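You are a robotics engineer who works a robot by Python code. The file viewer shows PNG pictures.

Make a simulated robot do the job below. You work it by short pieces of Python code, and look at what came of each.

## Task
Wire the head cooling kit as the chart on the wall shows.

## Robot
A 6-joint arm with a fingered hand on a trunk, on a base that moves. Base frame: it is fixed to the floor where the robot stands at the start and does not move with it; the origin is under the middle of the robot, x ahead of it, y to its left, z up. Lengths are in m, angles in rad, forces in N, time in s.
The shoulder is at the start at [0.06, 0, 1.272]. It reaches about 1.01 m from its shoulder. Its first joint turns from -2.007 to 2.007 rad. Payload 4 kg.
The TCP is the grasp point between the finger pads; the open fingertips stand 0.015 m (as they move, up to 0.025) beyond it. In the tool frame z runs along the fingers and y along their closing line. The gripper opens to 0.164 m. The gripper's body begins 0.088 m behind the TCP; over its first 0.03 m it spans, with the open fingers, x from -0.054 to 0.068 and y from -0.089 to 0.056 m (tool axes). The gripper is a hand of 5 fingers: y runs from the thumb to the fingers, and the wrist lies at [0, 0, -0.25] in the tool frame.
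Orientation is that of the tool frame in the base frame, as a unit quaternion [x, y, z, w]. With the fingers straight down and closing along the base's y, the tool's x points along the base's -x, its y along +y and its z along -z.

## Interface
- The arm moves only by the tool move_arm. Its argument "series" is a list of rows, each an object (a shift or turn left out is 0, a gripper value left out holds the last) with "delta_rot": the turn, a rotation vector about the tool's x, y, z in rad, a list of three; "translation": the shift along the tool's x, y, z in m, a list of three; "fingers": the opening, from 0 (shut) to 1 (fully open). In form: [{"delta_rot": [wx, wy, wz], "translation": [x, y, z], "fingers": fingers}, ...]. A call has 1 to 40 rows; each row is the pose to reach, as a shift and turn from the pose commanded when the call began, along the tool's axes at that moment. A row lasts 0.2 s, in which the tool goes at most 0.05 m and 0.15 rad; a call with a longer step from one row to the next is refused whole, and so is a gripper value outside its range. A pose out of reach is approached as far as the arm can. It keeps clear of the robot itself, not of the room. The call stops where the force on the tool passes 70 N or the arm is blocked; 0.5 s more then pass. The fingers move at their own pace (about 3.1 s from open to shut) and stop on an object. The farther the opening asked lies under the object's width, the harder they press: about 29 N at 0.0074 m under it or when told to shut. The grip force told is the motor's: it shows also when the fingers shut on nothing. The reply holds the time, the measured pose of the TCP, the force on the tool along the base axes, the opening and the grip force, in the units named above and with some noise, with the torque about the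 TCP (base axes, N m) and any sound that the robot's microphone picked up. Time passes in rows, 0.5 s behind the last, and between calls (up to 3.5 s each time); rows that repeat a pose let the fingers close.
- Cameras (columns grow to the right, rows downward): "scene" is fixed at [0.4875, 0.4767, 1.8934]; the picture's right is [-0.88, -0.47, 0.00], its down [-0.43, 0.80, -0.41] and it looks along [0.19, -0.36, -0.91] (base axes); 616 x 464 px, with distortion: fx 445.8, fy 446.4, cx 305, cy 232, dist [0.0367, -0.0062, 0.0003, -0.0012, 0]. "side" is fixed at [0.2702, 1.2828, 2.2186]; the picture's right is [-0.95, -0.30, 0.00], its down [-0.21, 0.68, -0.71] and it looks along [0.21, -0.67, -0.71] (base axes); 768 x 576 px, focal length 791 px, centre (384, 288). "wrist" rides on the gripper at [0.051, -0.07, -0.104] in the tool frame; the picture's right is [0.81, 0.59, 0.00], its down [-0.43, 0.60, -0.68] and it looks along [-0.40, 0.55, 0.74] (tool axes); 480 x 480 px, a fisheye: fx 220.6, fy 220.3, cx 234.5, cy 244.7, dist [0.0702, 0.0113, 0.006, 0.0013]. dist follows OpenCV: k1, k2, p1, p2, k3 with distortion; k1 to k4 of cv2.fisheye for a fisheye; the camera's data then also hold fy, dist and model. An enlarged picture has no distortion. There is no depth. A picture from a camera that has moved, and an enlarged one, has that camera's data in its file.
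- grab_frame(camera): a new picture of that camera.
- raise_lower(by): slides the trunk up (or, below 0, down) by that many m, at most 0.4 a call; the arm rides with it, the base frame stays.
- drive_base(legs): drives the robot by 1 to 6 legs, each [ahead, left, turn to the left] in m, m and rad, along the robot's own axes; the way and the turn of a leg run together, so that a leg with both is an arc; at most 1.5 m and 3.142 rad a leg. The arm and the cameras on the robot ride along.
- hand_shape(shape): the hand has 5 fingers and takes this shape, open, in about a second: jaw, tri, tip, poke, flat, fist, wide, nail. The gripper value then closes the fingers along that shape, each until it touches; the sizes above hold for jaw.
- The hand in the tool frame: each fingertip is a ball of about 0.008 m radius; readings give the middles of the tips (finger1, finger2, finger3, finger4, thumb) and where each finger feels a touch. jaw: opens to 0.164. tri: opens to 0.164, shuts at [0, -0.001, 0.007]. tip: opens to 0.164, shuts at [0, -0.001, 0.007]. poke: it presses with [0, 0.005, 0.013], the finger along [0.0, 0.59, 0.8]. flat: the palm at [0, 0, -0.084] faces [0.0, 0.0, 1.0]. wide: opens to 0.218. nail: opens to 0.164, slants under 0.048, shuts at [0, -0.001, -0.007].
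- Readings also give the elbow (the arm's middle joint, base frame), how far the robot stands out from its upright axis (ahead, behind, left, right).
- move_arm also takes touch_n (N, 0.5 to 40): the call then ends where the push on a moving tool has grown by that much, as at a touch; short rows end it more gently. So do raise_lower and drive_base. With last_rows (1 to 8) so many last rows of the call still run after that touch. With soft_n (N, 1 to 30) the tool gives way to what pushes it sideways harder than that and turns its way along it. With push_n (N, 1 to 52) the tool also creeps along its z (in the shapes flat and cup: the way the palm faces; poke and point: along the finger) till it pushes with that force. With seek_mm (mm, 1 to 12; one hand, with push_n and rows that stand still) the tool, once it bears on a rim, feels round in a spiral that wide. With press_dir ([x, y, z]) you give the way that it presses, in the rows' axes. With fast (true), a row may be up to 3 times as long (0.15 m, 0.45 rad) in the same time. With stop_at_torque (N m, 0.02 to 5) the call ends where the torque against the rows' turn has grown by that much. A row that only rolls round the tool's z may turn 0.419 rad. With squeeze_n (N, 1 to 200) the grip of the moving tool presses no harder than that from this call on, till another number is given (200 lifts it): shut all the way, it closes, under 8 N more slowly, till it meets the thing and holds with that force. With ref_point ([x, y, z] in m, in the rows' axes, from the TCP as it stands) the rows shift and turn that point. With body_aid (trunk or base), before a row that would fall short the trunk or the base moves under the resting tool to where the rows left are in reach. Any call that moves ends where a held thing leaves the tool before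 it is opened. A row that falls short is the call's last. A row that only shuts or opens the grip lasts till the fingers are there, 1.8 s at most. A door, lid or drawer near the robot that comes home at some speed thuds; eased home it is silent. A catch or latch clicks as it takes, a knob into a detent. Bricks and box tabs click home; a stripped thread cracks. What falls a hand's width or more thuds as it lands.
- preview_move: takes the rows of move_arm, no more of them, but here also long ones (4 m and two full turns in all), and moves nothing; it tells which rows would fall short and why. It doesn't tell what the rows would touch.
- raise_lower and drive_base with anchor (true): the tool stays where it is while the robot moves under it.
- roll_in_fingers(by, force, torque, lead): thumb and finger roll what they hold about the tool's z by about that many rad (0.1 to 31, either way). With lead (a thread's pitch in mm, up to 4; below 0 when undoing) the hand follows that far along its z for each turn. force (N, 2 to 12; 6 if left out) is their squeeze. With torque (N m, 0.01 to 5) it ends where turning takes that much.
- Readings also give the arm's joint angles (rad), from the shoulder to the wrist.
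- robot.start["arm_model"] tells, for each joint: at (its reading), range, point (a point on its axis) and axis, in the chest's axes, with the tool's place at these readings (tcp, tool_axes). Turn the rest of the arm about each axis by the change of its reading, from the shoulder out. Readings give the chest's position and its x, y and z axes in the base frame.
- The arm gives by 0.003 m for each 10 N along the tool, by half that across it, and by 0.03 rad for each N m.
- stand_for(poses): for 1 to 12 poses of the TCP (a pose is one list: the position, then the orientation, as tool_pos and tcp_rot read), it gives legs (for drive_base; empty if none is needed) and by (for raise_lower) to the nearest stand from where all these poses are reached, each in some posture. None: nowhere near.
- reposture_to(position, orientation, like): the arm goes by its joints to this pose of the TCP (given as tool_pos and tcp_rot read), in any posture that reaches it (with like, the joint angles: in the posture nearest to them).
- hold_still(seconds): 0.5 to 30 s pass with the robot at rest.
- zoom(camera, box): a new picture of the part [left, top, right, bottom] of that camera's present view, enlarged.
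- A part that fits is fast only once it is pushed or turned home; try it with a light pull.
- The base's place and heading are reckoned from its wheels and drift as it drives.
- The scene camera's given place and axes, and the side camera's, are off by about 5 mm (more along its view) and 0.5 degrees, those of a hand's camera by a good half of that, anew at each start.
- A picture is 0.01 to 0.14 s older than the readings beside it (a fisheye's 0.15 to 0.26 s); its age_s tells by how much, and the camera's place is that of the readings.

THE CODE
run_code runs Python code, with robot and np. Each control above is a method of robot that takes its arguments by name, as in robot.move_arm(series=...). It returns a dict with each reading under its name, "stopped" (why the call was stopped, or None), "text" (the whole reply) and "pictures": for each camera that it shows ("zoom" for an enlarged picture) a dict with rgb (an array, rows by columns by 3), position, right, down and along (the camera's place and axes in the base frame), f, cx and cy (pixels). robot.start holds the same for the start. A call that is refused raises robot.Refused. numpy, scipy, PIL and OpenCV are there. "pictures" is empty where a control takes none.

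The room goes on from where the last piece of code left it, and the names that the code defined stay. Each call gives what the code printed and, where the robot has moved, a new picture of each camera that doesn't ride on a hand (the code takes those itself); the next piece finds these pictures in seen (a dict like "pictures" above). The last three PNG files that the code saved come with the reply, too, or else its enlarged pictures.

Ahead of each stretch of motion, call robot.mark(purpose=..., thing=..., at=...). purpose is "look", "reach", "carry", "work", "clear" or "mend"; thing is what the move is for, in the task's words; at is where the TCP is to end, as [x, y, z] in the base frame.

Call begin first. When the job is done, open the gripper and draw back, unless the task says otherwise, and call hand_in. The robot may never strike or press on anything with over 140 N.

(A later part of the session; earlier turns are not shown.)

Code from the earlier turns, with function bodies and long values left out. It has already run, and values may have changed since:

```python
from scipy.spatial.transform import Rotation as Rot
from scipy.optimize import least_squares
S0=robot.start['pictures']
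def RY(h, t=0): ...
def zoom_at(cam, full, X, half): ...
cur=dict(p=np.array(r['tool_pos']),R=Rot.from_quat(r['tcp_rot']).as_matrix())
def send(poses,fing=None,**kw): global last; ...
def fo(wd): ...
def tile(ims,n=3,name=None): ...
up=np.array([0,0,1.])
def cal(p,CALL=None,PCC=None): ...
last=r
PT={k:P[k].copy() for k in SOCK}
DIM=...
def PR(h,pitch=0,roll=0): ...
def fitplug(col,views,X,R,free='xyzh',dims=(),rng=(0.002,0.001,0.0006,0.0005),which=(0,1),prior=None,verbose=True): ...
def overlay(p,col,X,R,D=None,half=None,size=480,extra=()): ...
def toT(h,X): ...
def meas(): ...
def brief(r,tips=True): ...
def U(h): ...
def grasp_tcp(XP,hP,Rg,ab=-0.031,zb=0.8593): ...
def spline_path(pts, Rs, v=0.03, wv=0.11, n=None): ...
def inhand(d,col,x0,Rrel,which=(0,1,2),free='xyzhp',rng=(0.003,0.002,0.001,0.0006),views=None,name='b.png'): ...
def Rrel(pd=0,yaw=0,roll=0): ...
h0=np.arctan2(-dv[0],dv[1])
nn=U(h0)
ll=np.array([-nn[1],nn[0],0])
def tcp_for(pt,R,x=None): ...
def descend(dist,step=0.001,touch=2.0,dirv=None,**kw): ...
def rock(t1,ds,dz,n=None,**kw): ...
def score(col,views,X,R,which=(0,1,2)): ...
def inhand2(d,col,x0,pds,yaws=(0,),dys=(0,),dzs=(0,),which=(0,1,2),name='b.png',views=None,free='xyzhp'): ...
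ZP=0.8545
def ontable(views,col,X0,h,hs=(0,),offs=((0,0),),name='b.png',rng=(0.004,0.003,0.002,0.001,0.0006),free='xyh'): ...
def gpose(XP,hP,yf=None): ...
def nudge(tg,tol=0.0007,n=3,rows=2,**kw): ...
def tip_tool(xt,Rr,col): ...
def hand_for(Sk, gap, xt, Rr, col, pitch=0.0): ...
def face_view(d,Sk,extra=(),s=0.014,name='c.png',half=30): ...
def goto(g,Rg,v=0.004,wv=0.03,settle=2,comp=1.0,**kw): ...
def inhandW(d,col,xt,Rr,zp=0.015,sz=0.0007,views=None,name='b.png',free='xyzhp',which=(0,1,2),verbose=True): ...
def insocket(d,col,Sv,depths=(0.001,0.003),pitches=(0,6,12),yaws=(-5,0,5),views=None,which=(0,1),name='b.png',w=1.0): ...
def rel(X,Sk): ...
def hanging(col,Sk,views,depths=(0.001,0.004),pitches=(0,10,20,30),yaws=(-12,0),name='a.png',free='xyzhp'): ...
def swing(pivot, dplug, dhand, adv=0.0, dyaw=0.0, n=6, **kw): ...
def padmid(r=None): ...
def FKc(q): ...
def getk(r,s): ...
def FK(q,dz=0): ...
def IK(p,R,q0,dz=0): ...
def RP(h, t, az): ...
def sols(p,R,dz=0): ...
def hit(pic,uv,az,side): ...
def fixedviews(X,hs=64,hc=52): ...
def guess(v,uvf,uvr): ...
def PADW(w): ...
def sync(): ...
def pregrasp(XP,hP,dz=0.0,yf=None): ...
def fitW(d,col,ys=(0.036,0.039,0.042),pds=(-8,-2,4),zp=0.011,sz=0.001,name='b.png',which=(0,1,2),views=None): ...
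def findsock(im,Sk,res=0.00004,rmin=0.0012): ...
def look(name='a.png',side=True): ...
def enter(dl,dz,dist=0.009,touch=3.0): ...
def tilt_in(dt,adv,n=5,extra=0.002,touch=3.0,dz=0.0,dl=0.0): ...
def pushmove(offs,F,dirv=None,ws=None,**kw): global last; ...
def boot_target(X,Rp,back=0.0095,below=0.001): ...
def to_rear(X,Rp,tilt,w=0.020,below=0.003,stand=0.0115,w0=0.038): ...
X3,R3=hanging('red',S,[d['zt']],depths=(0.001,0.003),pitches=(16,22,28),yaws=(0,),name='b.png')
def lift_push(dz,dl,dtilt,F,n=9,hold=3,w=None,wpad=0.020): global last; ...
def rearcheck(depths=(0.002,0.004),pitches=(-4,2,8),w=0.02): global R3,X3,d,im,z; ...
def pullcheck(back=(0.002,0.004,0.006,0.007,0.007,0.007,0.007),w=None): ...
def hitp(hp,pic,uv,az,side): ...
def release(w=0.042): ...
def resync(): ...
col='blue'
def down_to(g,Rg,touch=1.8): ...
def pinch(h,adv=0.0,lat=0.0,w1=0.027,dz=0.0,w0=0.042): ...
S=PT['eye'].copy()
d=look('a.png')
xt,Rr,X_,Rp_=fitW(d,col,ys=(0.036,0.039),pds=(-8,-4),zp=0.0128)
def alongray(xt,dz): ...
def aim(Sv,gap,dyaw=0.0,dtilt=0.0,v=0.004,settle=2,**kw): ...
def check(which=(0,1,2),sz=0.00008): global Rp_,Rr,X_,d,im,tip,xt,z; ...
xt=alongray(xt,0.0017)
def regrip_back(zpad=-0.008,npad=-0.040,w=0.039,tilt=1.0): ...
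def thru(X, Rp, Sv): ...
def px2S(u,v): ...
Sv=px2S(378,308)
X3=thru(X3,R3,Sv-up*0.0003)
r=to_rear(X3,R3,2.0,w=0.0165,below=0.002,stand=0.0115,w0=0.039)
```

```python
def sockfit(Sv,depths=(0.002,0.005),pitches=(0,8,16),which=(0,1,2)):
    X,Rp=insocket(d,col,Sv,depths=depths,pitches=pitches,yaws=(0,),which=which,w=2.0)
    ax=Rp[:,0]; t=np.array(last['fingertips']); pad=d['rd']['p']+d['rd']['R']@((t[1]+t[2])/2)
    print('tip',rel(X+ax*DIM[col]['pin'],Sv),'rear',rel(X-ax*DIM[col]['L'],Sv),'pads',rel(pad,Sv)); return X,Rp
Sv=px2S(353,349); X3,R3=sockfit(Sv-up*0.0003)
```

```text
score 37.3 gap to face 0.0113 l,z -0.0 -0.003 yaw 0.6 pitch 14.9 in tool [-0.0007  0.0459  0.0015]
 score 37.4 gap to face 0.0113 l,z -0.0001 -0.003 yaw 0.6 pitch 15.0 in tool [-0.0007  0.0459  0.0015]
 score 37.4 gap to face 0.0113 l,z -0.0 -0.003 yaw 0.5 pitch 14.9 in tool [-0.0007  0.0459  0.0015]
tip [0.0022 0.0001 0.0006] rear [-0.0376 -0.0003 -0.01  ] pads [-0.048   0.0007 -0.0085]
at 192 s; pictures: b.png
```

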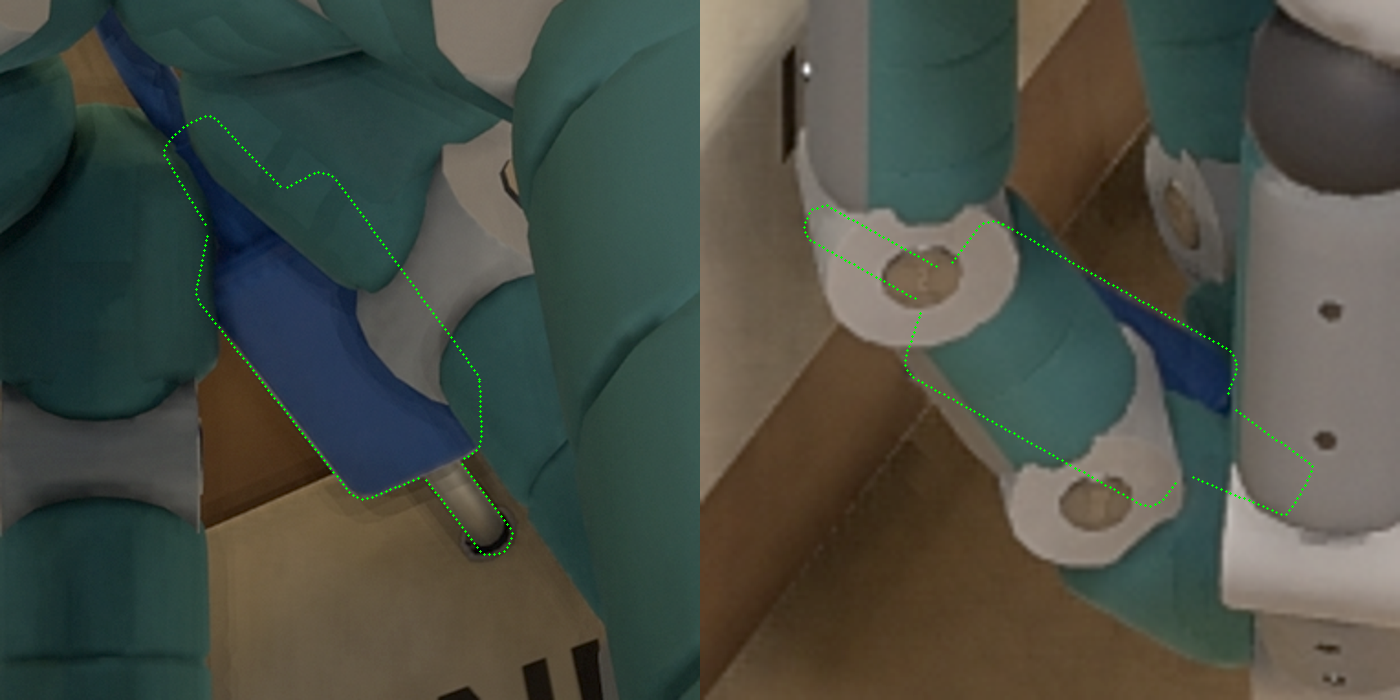

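```python
robot.mark(purpose='work',thing='blue plug into the EYE LIGHTS socket',at=[float(v) for v in meas()[0]+up*0.012+nn*0.006])
r=lift_push(0.0125,0.0,np.radians(5),4.0,n=8,hold=5,wpad=0.008); brief(r)
d=look('a.png'); z,im=face_view(d,S)
X3,R3=sockfit(S+up*0.0005,depths=(0.003,0.006,0.009),pitches=(0,6),which=(0,1))
```

```text
t 194.4 stop None p [0.6682, -0.093, 0.9037] h -9.92 tilt 6.76 roll 0.02 F [-2.4, 0.2, -0.4] T [0.02, 0.04, 0.0] w 0.0135 ff 0.7
  tips [[0.012, -0.0051, 0.0062], [0.0077, 0.0089, 0.0062], [-0.0094, 0.0087, 0.0057], [-0.0136, -0.005, 0.006], [-0.0004, -0.0142, 0.0066]]
   mean force: [-2.85, 0.88, -0.39]
   touch: [-, [0.0069, 0.011, 0.0055], [-0.0067, 0.0108, 0.0046], -, -]
 score 18.1 gap to face 0.0108 l,z 0.0005 0.0005 yaw -2.3 pitch -2.8 in tool [-0.0004  0.0434  0.0125]
 score 18.3 gap to face 0.0096 l,z 0.0001 -0.0002 yaw -0.1 pitch 0.9 in tool [-0.0008  0.0445  0.0133]
 score 18.7 gap to face 0.0068 l,z 0.0003 0.0003 yaw -2.2 pitch -2.8 in tool [-0.0005  0.0473  0.0132]
tip [ 0.0072 -0.0002 -0.0004] rear [-0.0339  0.0014  0.0016] pads [-0.0459 -0.0002  0.0029]
at 194 s; pictures: scene, side, a.png, c.png, b.png
```

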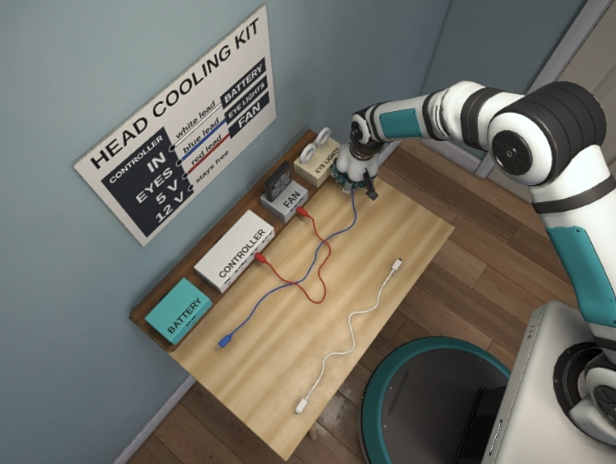

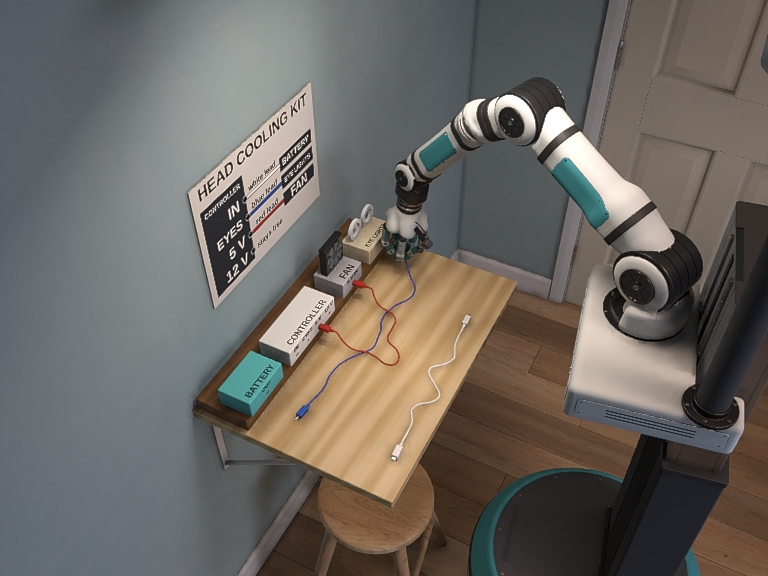

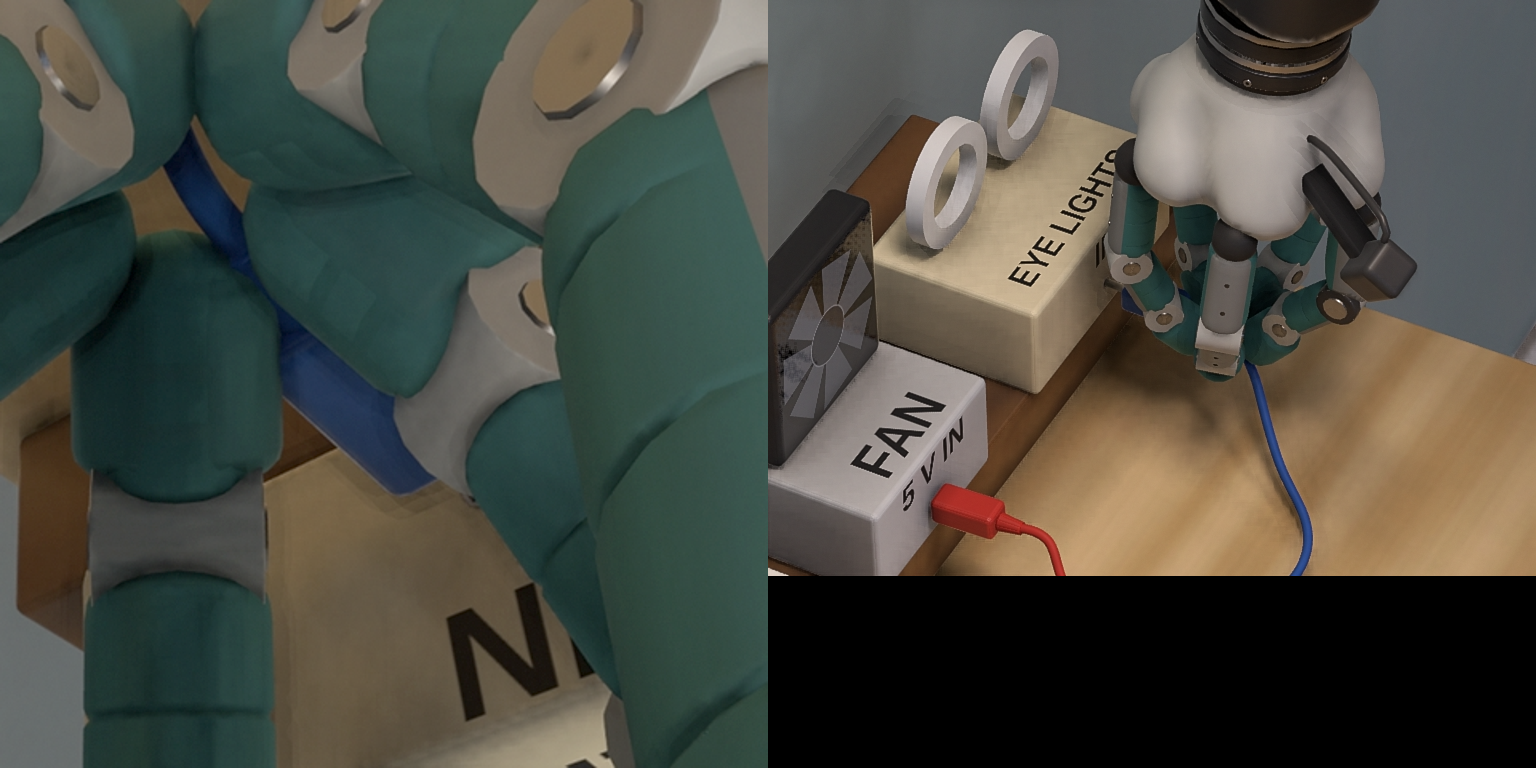

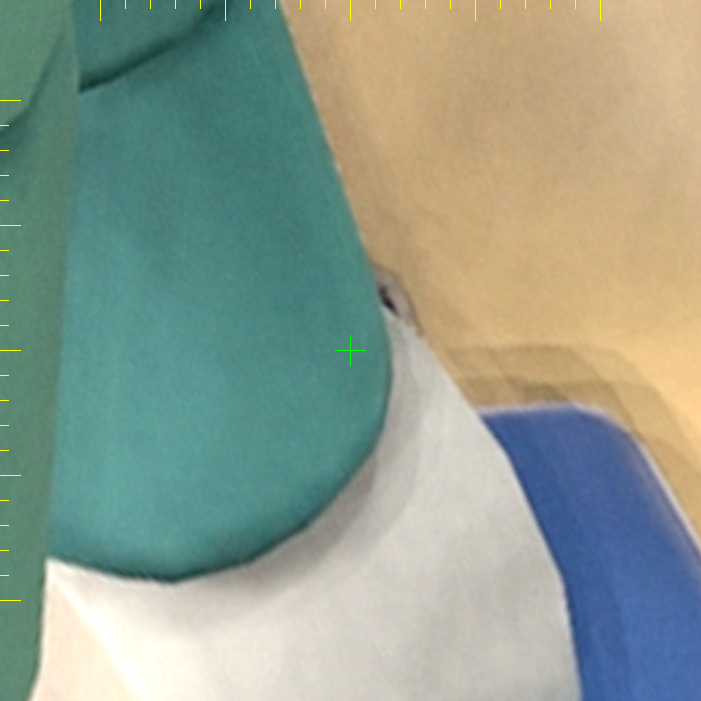

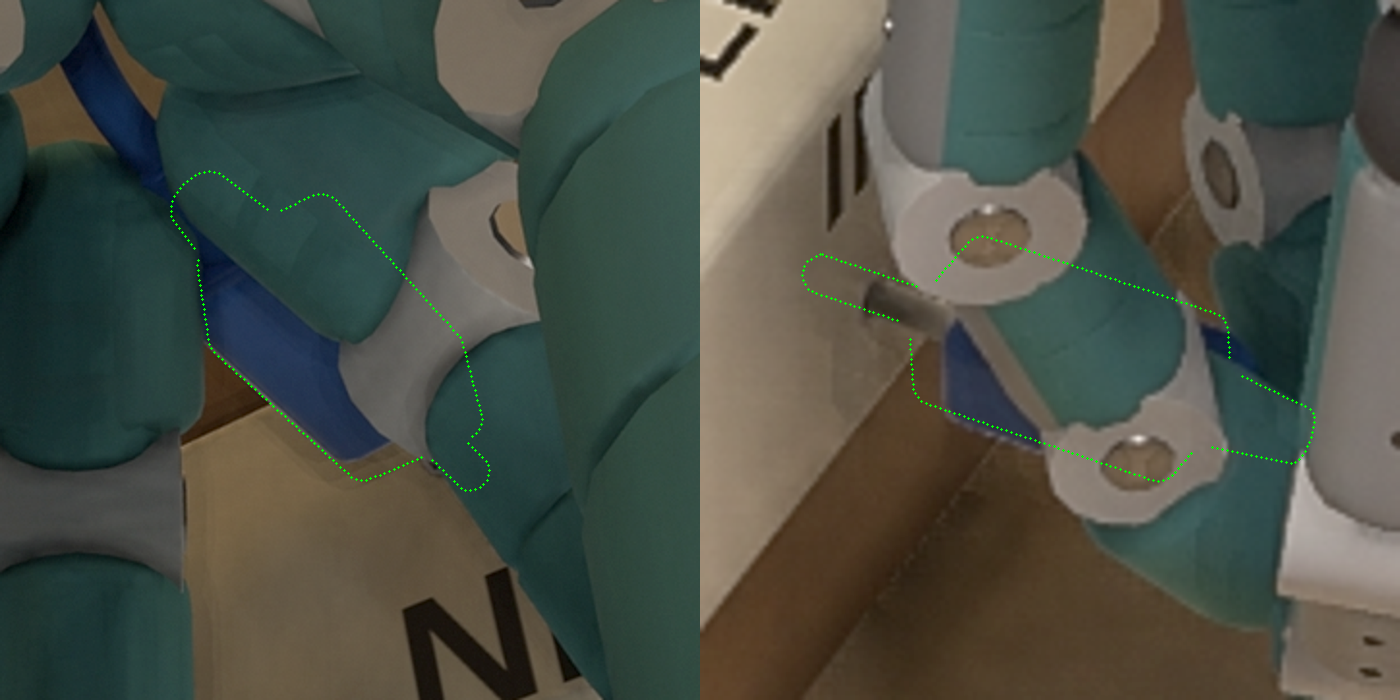

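```python
best=[]
for g_ in (0.0085,0.0097,0.011):
    for pt in (0,4,8):
        for yw in (-2,2):
            Rp=PR(h0+np.radians(yw),np.radians(pt)); X=S+up*0.0005-Rp[:,0]*g_
            X,Rp,_=fitplug(col,[d['zt'],d['zs']],X,Rp,free='xyzhp',rng=(0.0015,0.001,0.0006),which=(0,),verbose=False,prior=lambda X,Rp:np.repeat(np.array([((X+Rp[:,0]*((S-X)@nn)/(Rp[:,0]@nn))-S)@ll,((X+Rp[:,0]*((S-X)@nn)/(Rp[:,0]@nn))-S)[2]-0.0005])/0.001,5))
            best.append((score(col,[d['zt'],d['zs']],X,Rp,(0,)),X,Rp))
best.sort(key=lambda b:-b[0])
for sc,X,Rp in best[:6]:
    e=Rot.from_matrix(Rp).as_euler('ZYX'); print(round(sc,1),rel(X,S),np.round(np.degrees([e[0]-h0,-e[1]]),1),'rear',rel(X-Rp[:,0]*0.0272,S))
sc,X,Rp=best[0]
zz=zoom_at('side',S0['side'],S-nn*0.015,24)
tile([overlay(v,col,X,Rp,size=700) for v in (d['zt'],d['zs'])],3,'b.png')
```

```text
24.8 [-0.0094  0.0003  0.0001] [2.  2.1] rear [-0.0365 -0.0006 -0.0009]
24.8 [-0.0082 -0.0001 -0.0006] [4.4 6.4] rear [-0.0351 -0.0022 -0.0036]
24.7 [-0.0093  0.0003  0.0001] [2.1 2.4] rear [-0.0365 -0.0007 -0.0011]
24.7 [-0.0094  0.0003  0.0001] [1.9 1.9] rear [-0.0366 -0.0005 -0.0008]
24.6 [-0.0094  0.0004  0.0001] [2.2 2.2] rear [-0.0366 -0.0007 -0.0009]
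24.6 [-0.0094  0.0003  0.0001] [2.4 2.4] rear [-0.0365 -0.0008 -0.0011]
at 194 s; pictures: b.png
```

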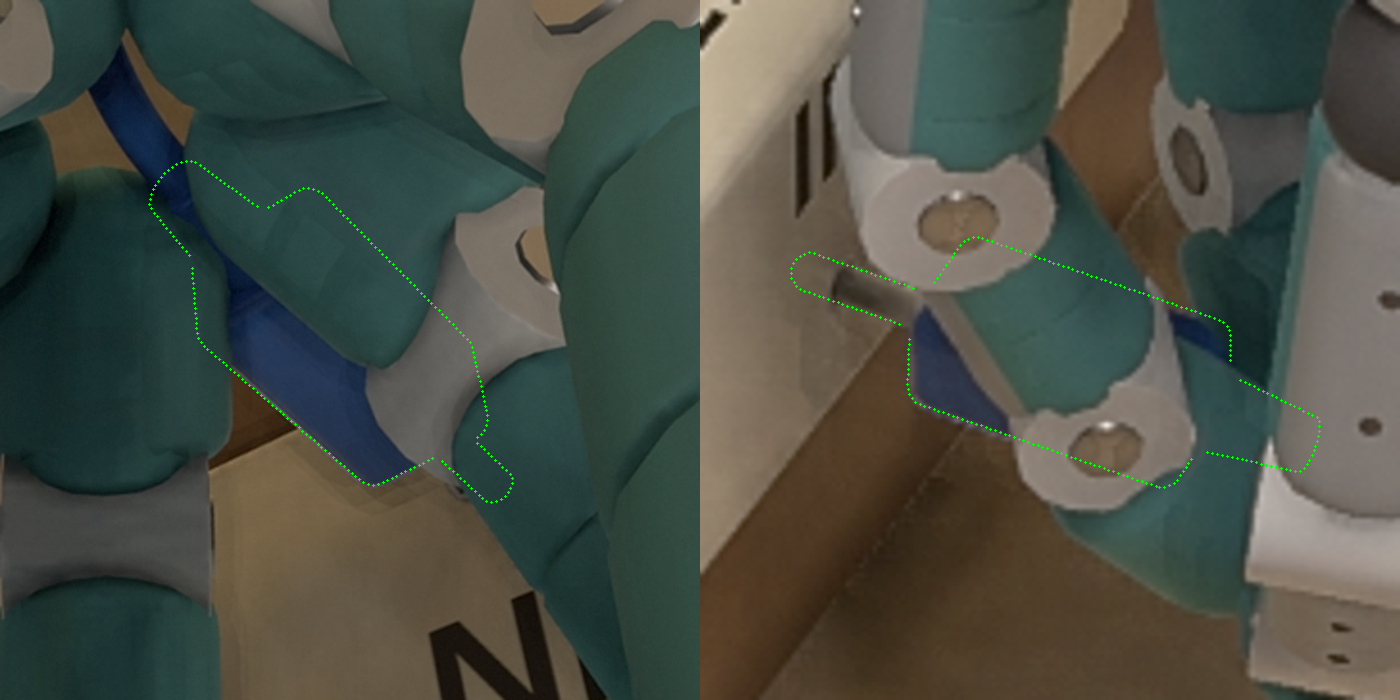

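```python
robot.mark(purpose='work',thing='blue plug into the EYE LIGHTS socket',at=[float(v) for v in meas()[0]+nn*0.012])
r=lift_push(0.0,0.0007,np.radians(4),14.0,n=3,hold=10,wpad=0.008); brief(r)
d=look('a.png'); z,im=face_view(d,S); print(rel(padmid(),S))
```

```text
t 197.3 stop None p [0.6831, -0.0948, 0.9033] h -9.85 tilt 10.59 roll -0.06 F [-10.9, 2.0, 0.8] T [0.02, 0.03, 0.02] w 0.0128 ff 0.8
  tips [[0.0144, -0.0055, 0.0057], [0.0074, 0.0054, 0.005], [-0.0096, 0.0067, 0.0051], [-0.0142, -0.006, 0.0065], [-0.0004, -0.0158, 0.007]]
   mean force: [-9.58, 2.07, 0.55]
   touch: [-, [0.0081, 0.0099, 0.0052], [-0.0074, 0.0096, 0.005], -, -]
   heard: snap
[-0.0341  0.0011  0.0039]
at 197 s; pictures: scene, side, a.png, c.png
```

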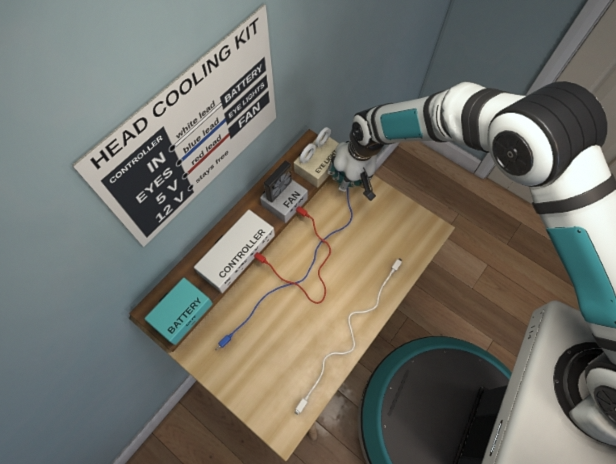

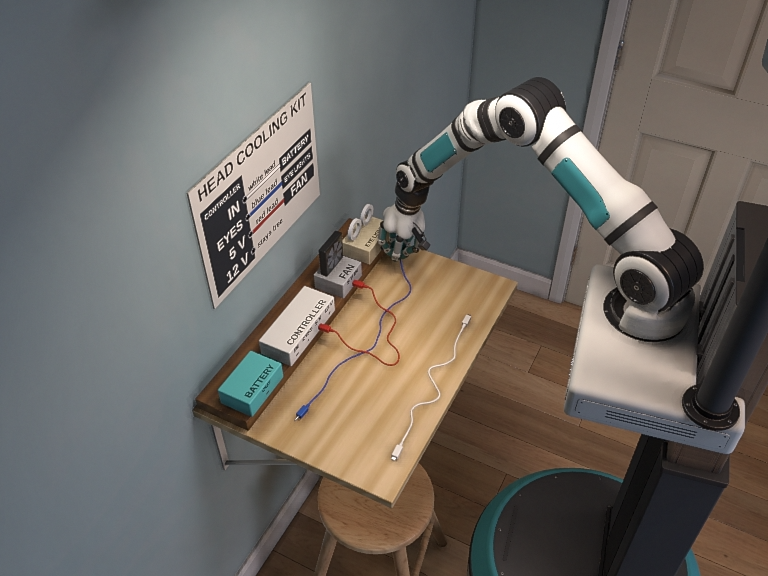

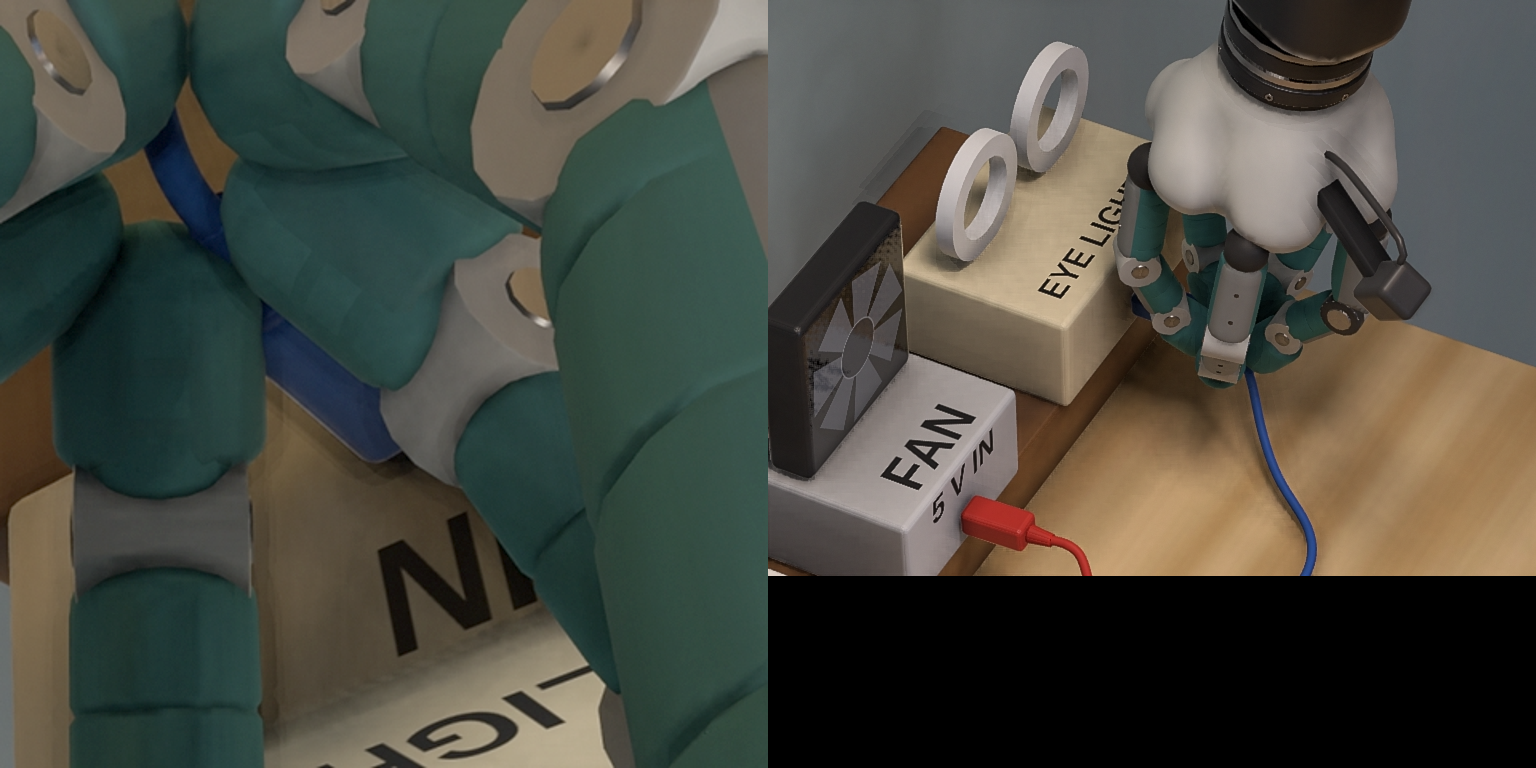

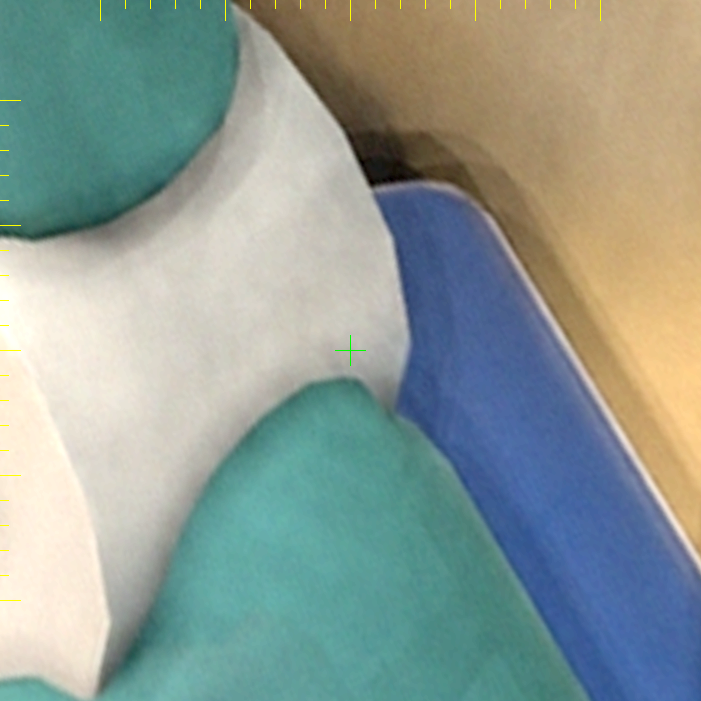

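```python
robot.mark(purpose='work',thing='light pull on the blue plug in the EYE LIGHTS socket',at=[float(v) for v in meas()[0]-nn*0.008])
r=pullcheck(back=(0.003,0.006,0.009,0.011,0.012,0.012,0.012,0.012))
d=look('a.png'); z,im=face_view(d,S)
X0=np.array([0.72,0.40,ZP]); vs=fixedviews(X0); tile([v['rgb'] for v in vs],2,'b.png')
```

```text
t 198.9 stop None p [0.6751, -0.0955, 0.9048] h -9.79 tilt 11.0 roll 0.04 F [1.6, -1.0, 1.0] T [0.0, -0.03, 0.0] w 0.0128 ff 0.5
  tips [[0.0136, -0.0041, 0.0058], [0.0084, 0.011, 0.0076], [-0.0086, 0.0111, 0.0066], [-0.0139, -0.0036, 0.0064], [0.0004, -0.0136, 0.0056]]
   mean force: [1.6, -0.23, 0.75]
   touch: [-, -, [-0.0029, 0.0118, 0.0093], -, -]
pad [-0.0365  0.0001  0.0044]
at 199 s; pictures: scene, side, a.png, c.png, b.png
```

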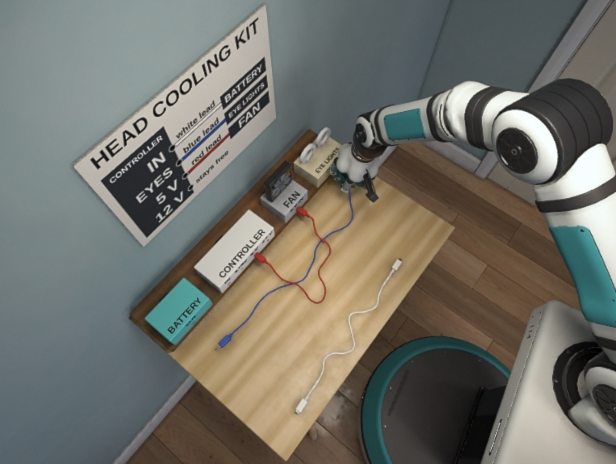

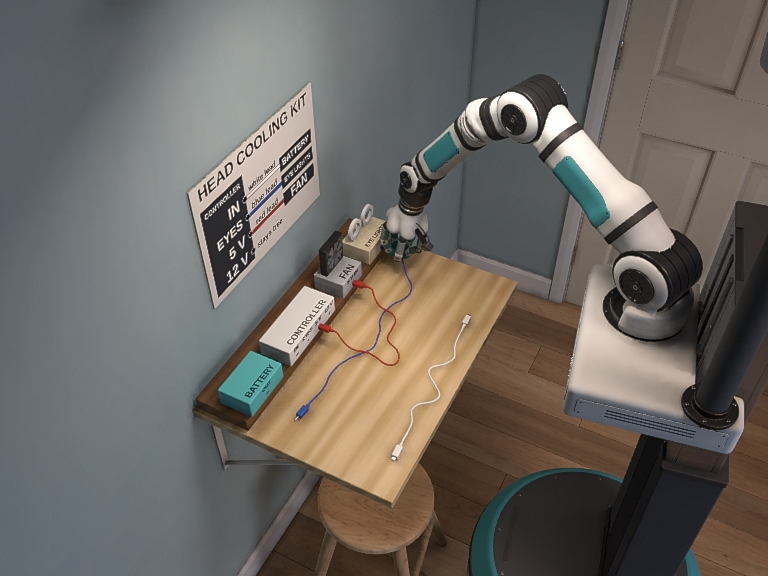

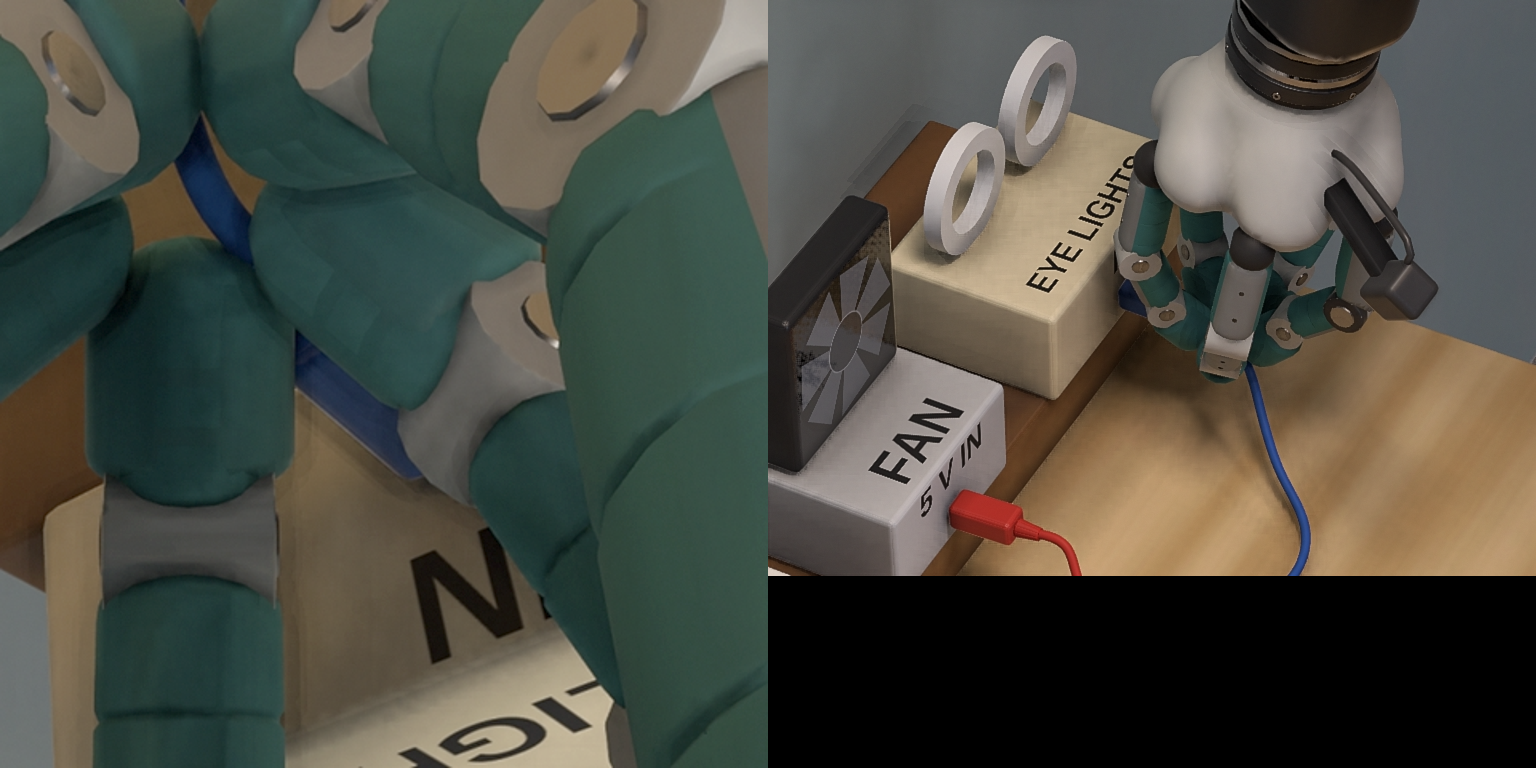

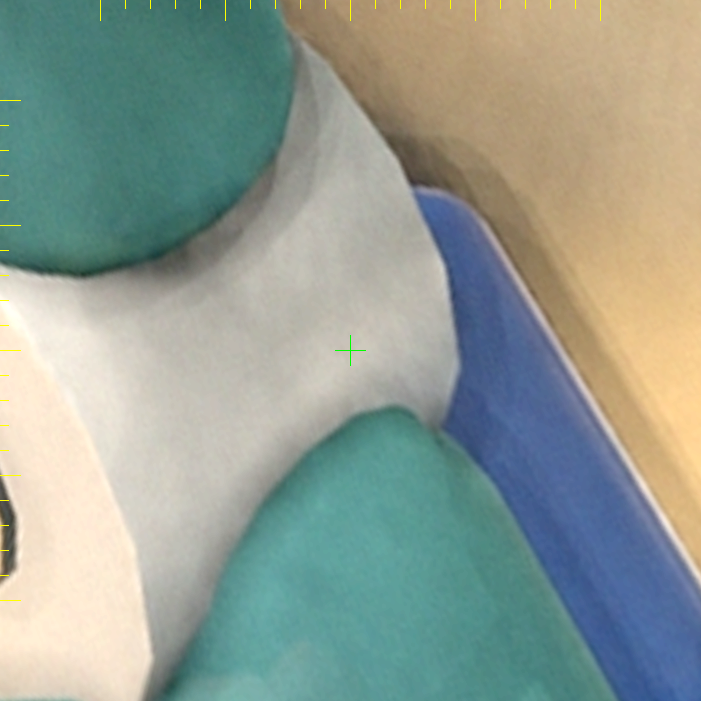

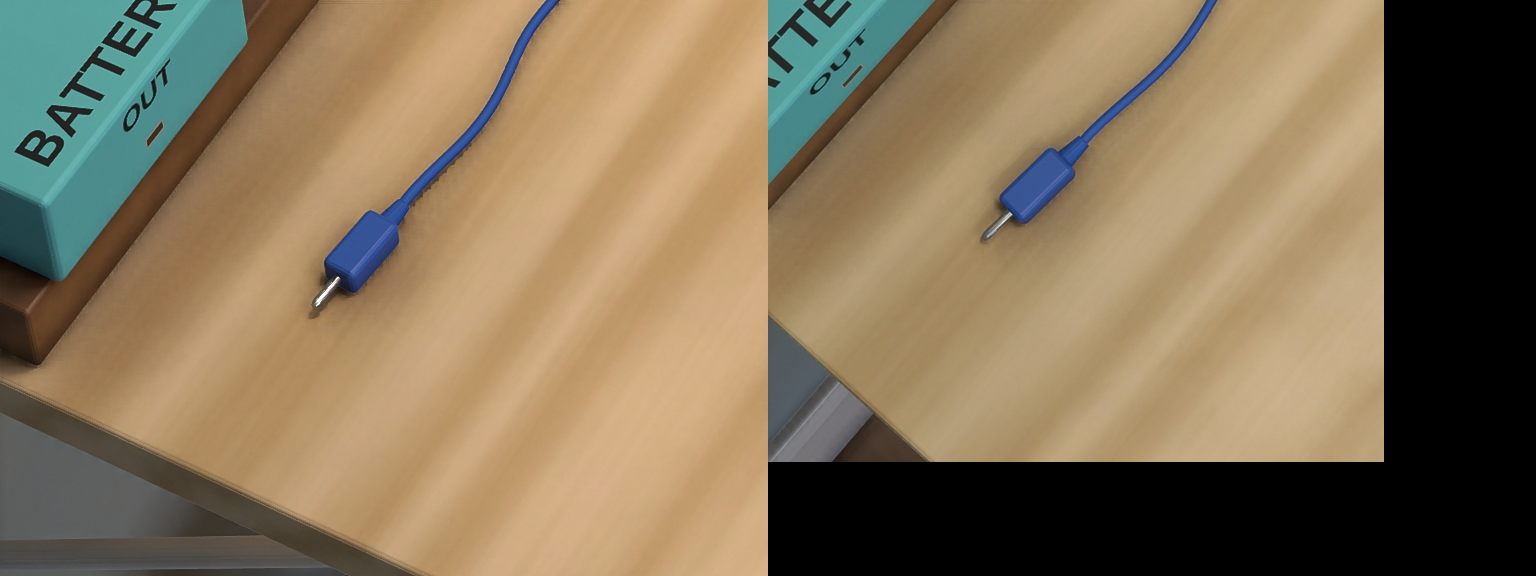

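```python
a,h=guess(vs[0],(338,280),(404,204))
XP,hP=ontable(vs,'blue',a,h,name=None); print(rel(XP,PT['bat']))
sync()
robot.mark(purpose='clear',thing='blue plug in the EYE LIGHTS socket',at=[float(v) for v in cur['p']-nn*0.024+up*0.036])
r=release(); brief(r,False)
g,Rg=pregrasp(XP,hP,dz=0.018)
robot.mark(purpose='reach',thing='left plug of the blue lead',at=[float(v) for v in g])
mid=np.array([0.675,0.14,0.96])
ps=spline_path([mid,g+[-0.003,-0.012,0.03],g],[RY(np.radians(33),np.radians(2)),Rg,Rg],v=0.034); ps+=[ps[-1]]*2
print(len(ps)); r=send(ps); brief(r); print(g)
d=look('a.png')
X_,h_=ontable([d['zt']],col,XP,hP,offs=((0,0),(0.002,0),(-0.002,0)),name='b.png'); print(toT(d,X_), d['rd']['p'])
vv=[zoom_at('side',S0['side'],PT['eye']-nn*0.02+ll*0.06,64),zoom_at('scene',S0['scene'],PT['eye']-nn*0.02+ll*0.06,52)]
tile([v['rgb'] for v in vv],2,'c.png')
```

```text
on table [0.7444 0.4094 0.8545] 74.5 score 84.7
[-0.0703 -0.001  -0.041 ]
t 200.5 stop None p [0.6504, -0.0893, 0.9398] h -9.93 tilt 10.94 roll -0.19 F [0.9, -0.2, 0.0] T [-0.02, -0.03, 0.03] w 0.0437 ff 0.2
17
t 204.7 stop None p [0.7305, 0.3652, 0.8845] h 74.37 tilt -4.78 roll 0.27 F [1.0, 0.0, 0.0] T [0.02, 0.0, 0.0] w 0.0437 ff 0.1
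  tips [[0.0274, -0.0091, 0.0059], [0.017, 0.0235, 0.0062], [-0.0173, 0.0233, 0.0064], [-0.0272, -0.0092, 0.0054], [-0.0001, -0.0288, 0.0053]]
   mean force: [-0.16, -0.24, -0.25]
[0.7326 0.3667 0.8852]
on table [0.7439 0.407  0.8545] 74.0 score 57.6
[-0.0006  0.0473  0.0277] [0.7313 0.364  0.886 ]
at 205 s; pictures: scene, side, a.png, b.png, c.png
```

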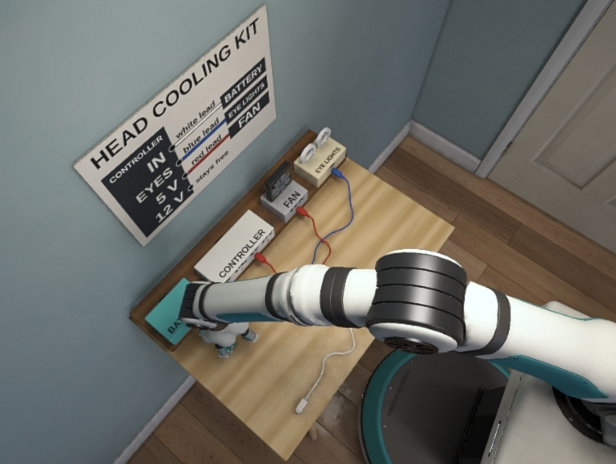

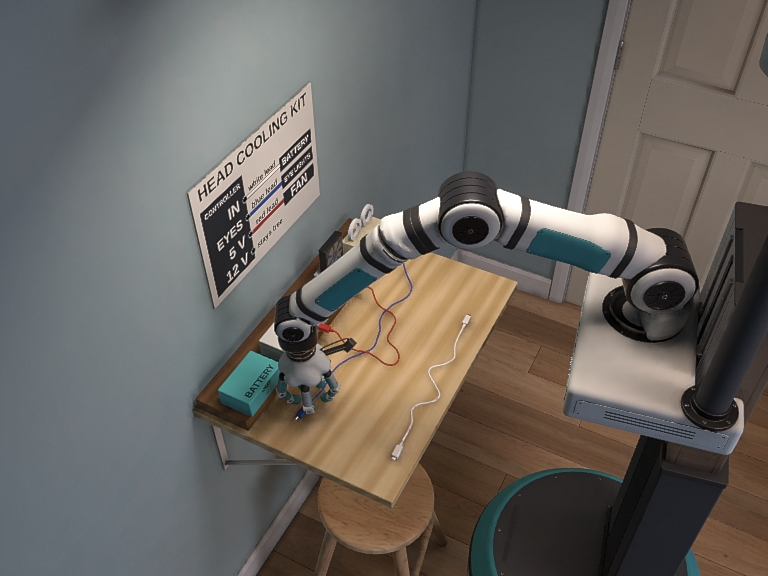

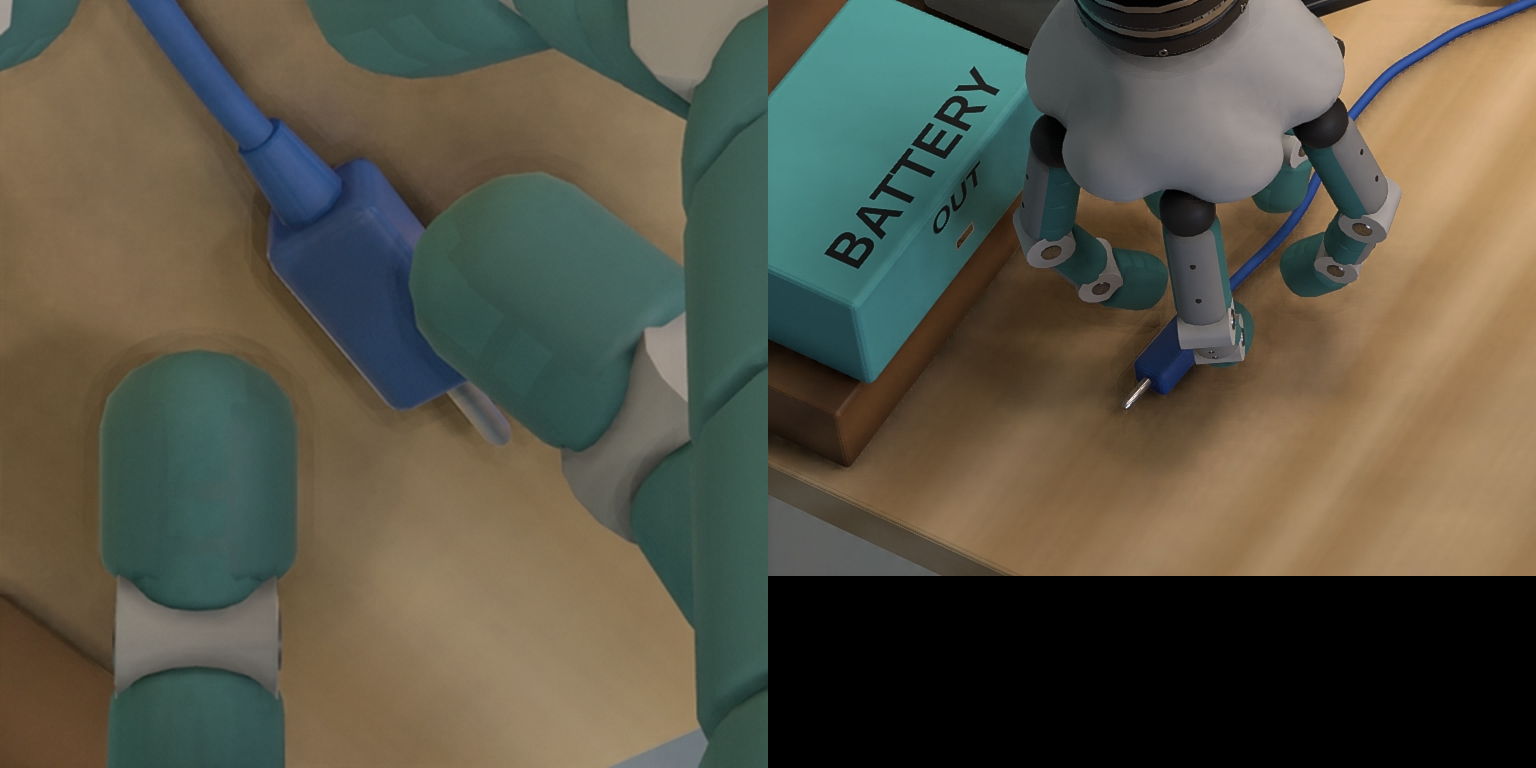

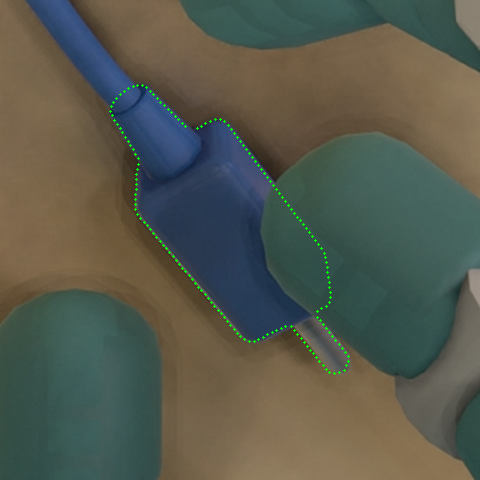

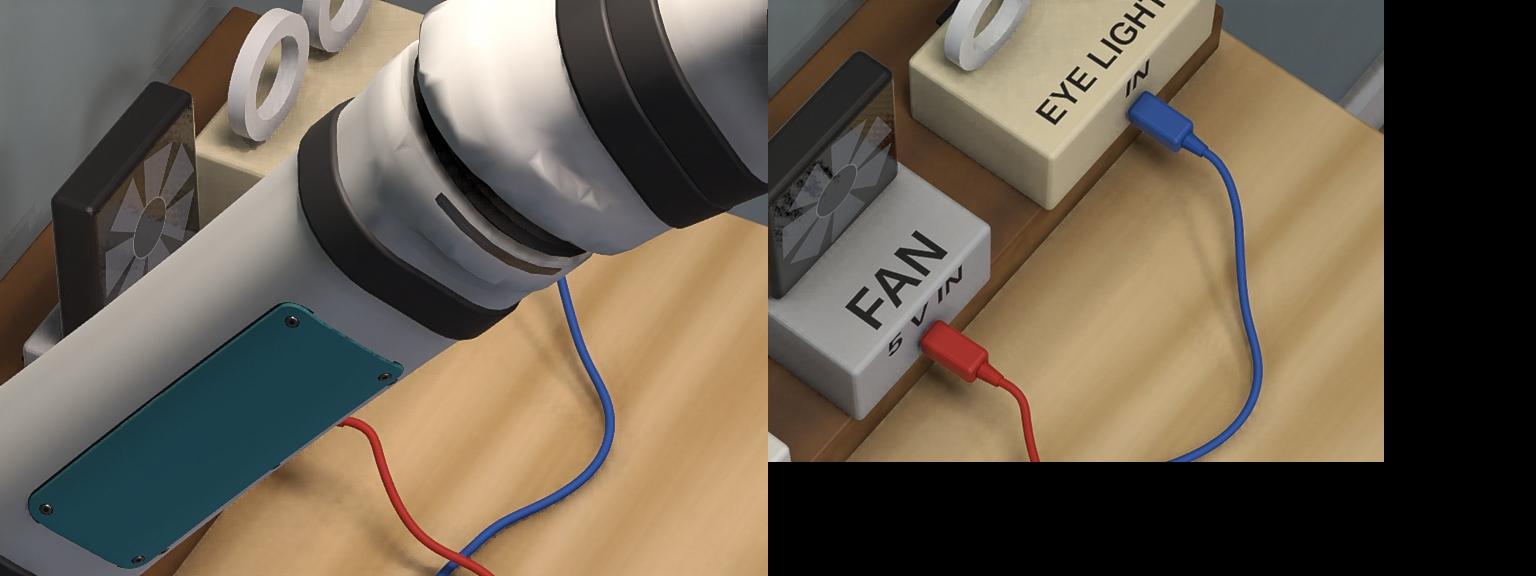

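```python
XP,hP=X_,h_
YF=0.0450
g,Rg=pregrasp(XP,hP)
robot.mark(purpose='reach',thing='left plug of the blue lead',at=[float(v) for v in g])
r=down_to(g,Rg); brief(r); print(g)
d=look('a.png')
def tablefit():
    global X_,h_
    X_,h_=ontable([d['zt']],col,XP,hP,offs=((0,0),(0.002,0),(-0.002,0),(0,0.002),(0,-0.002)),name='b.png')
    x=toT(d,X_); x2=alongray(x,0.0095-x[2]); print('in tool',x,'at touch height',x2,d['rd']['p'],d['rd0']['p']); return x2
x2=tablefit()
```

```text
t 207.0 stop stopped in row 9: the force on the tool changed by as much as was asked; the commanded pose now lies on the row's line, as far along as the tool got p [0.7333, 0.368, 0.8672] h 73.67 tilt -4.54 roll 0.16 F [0.2, -0.1, 2.9] T [0.03, -0.02, 0.0] w 0.0428 ff 0.1
  tips [[0.0274, -0.0091, 0.0059], [0.0172, 0.0231, 0.0069], [-0.0171, 0.0233, 0.0069], [-0.0272, -0.0092, 0.0054], [-0.0001, -0.0288, 0.0053]]
   touch: [-, [0.0129, 0.0253, 0.0159], [-0.0116, 0.0238, 0.0164], -, -]
   stopped in row 9: the force on the tool changed by as much as was asked; the commanded pose now lies on the row's line, as far along as the tool got
[0.7317 0.3645 0.8672]
on table [0.7438 0.4089 0.8545] 74.7 score 63.1
in tool [0.0017 0.0435 0.0101] at touch height [0.002  0.0429 0.0095] [0.7336 0.3676 0.868 ] [0.7333 0.368  0.8672]
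at 207 s; pictures: scene, side, a.png, b.png
```

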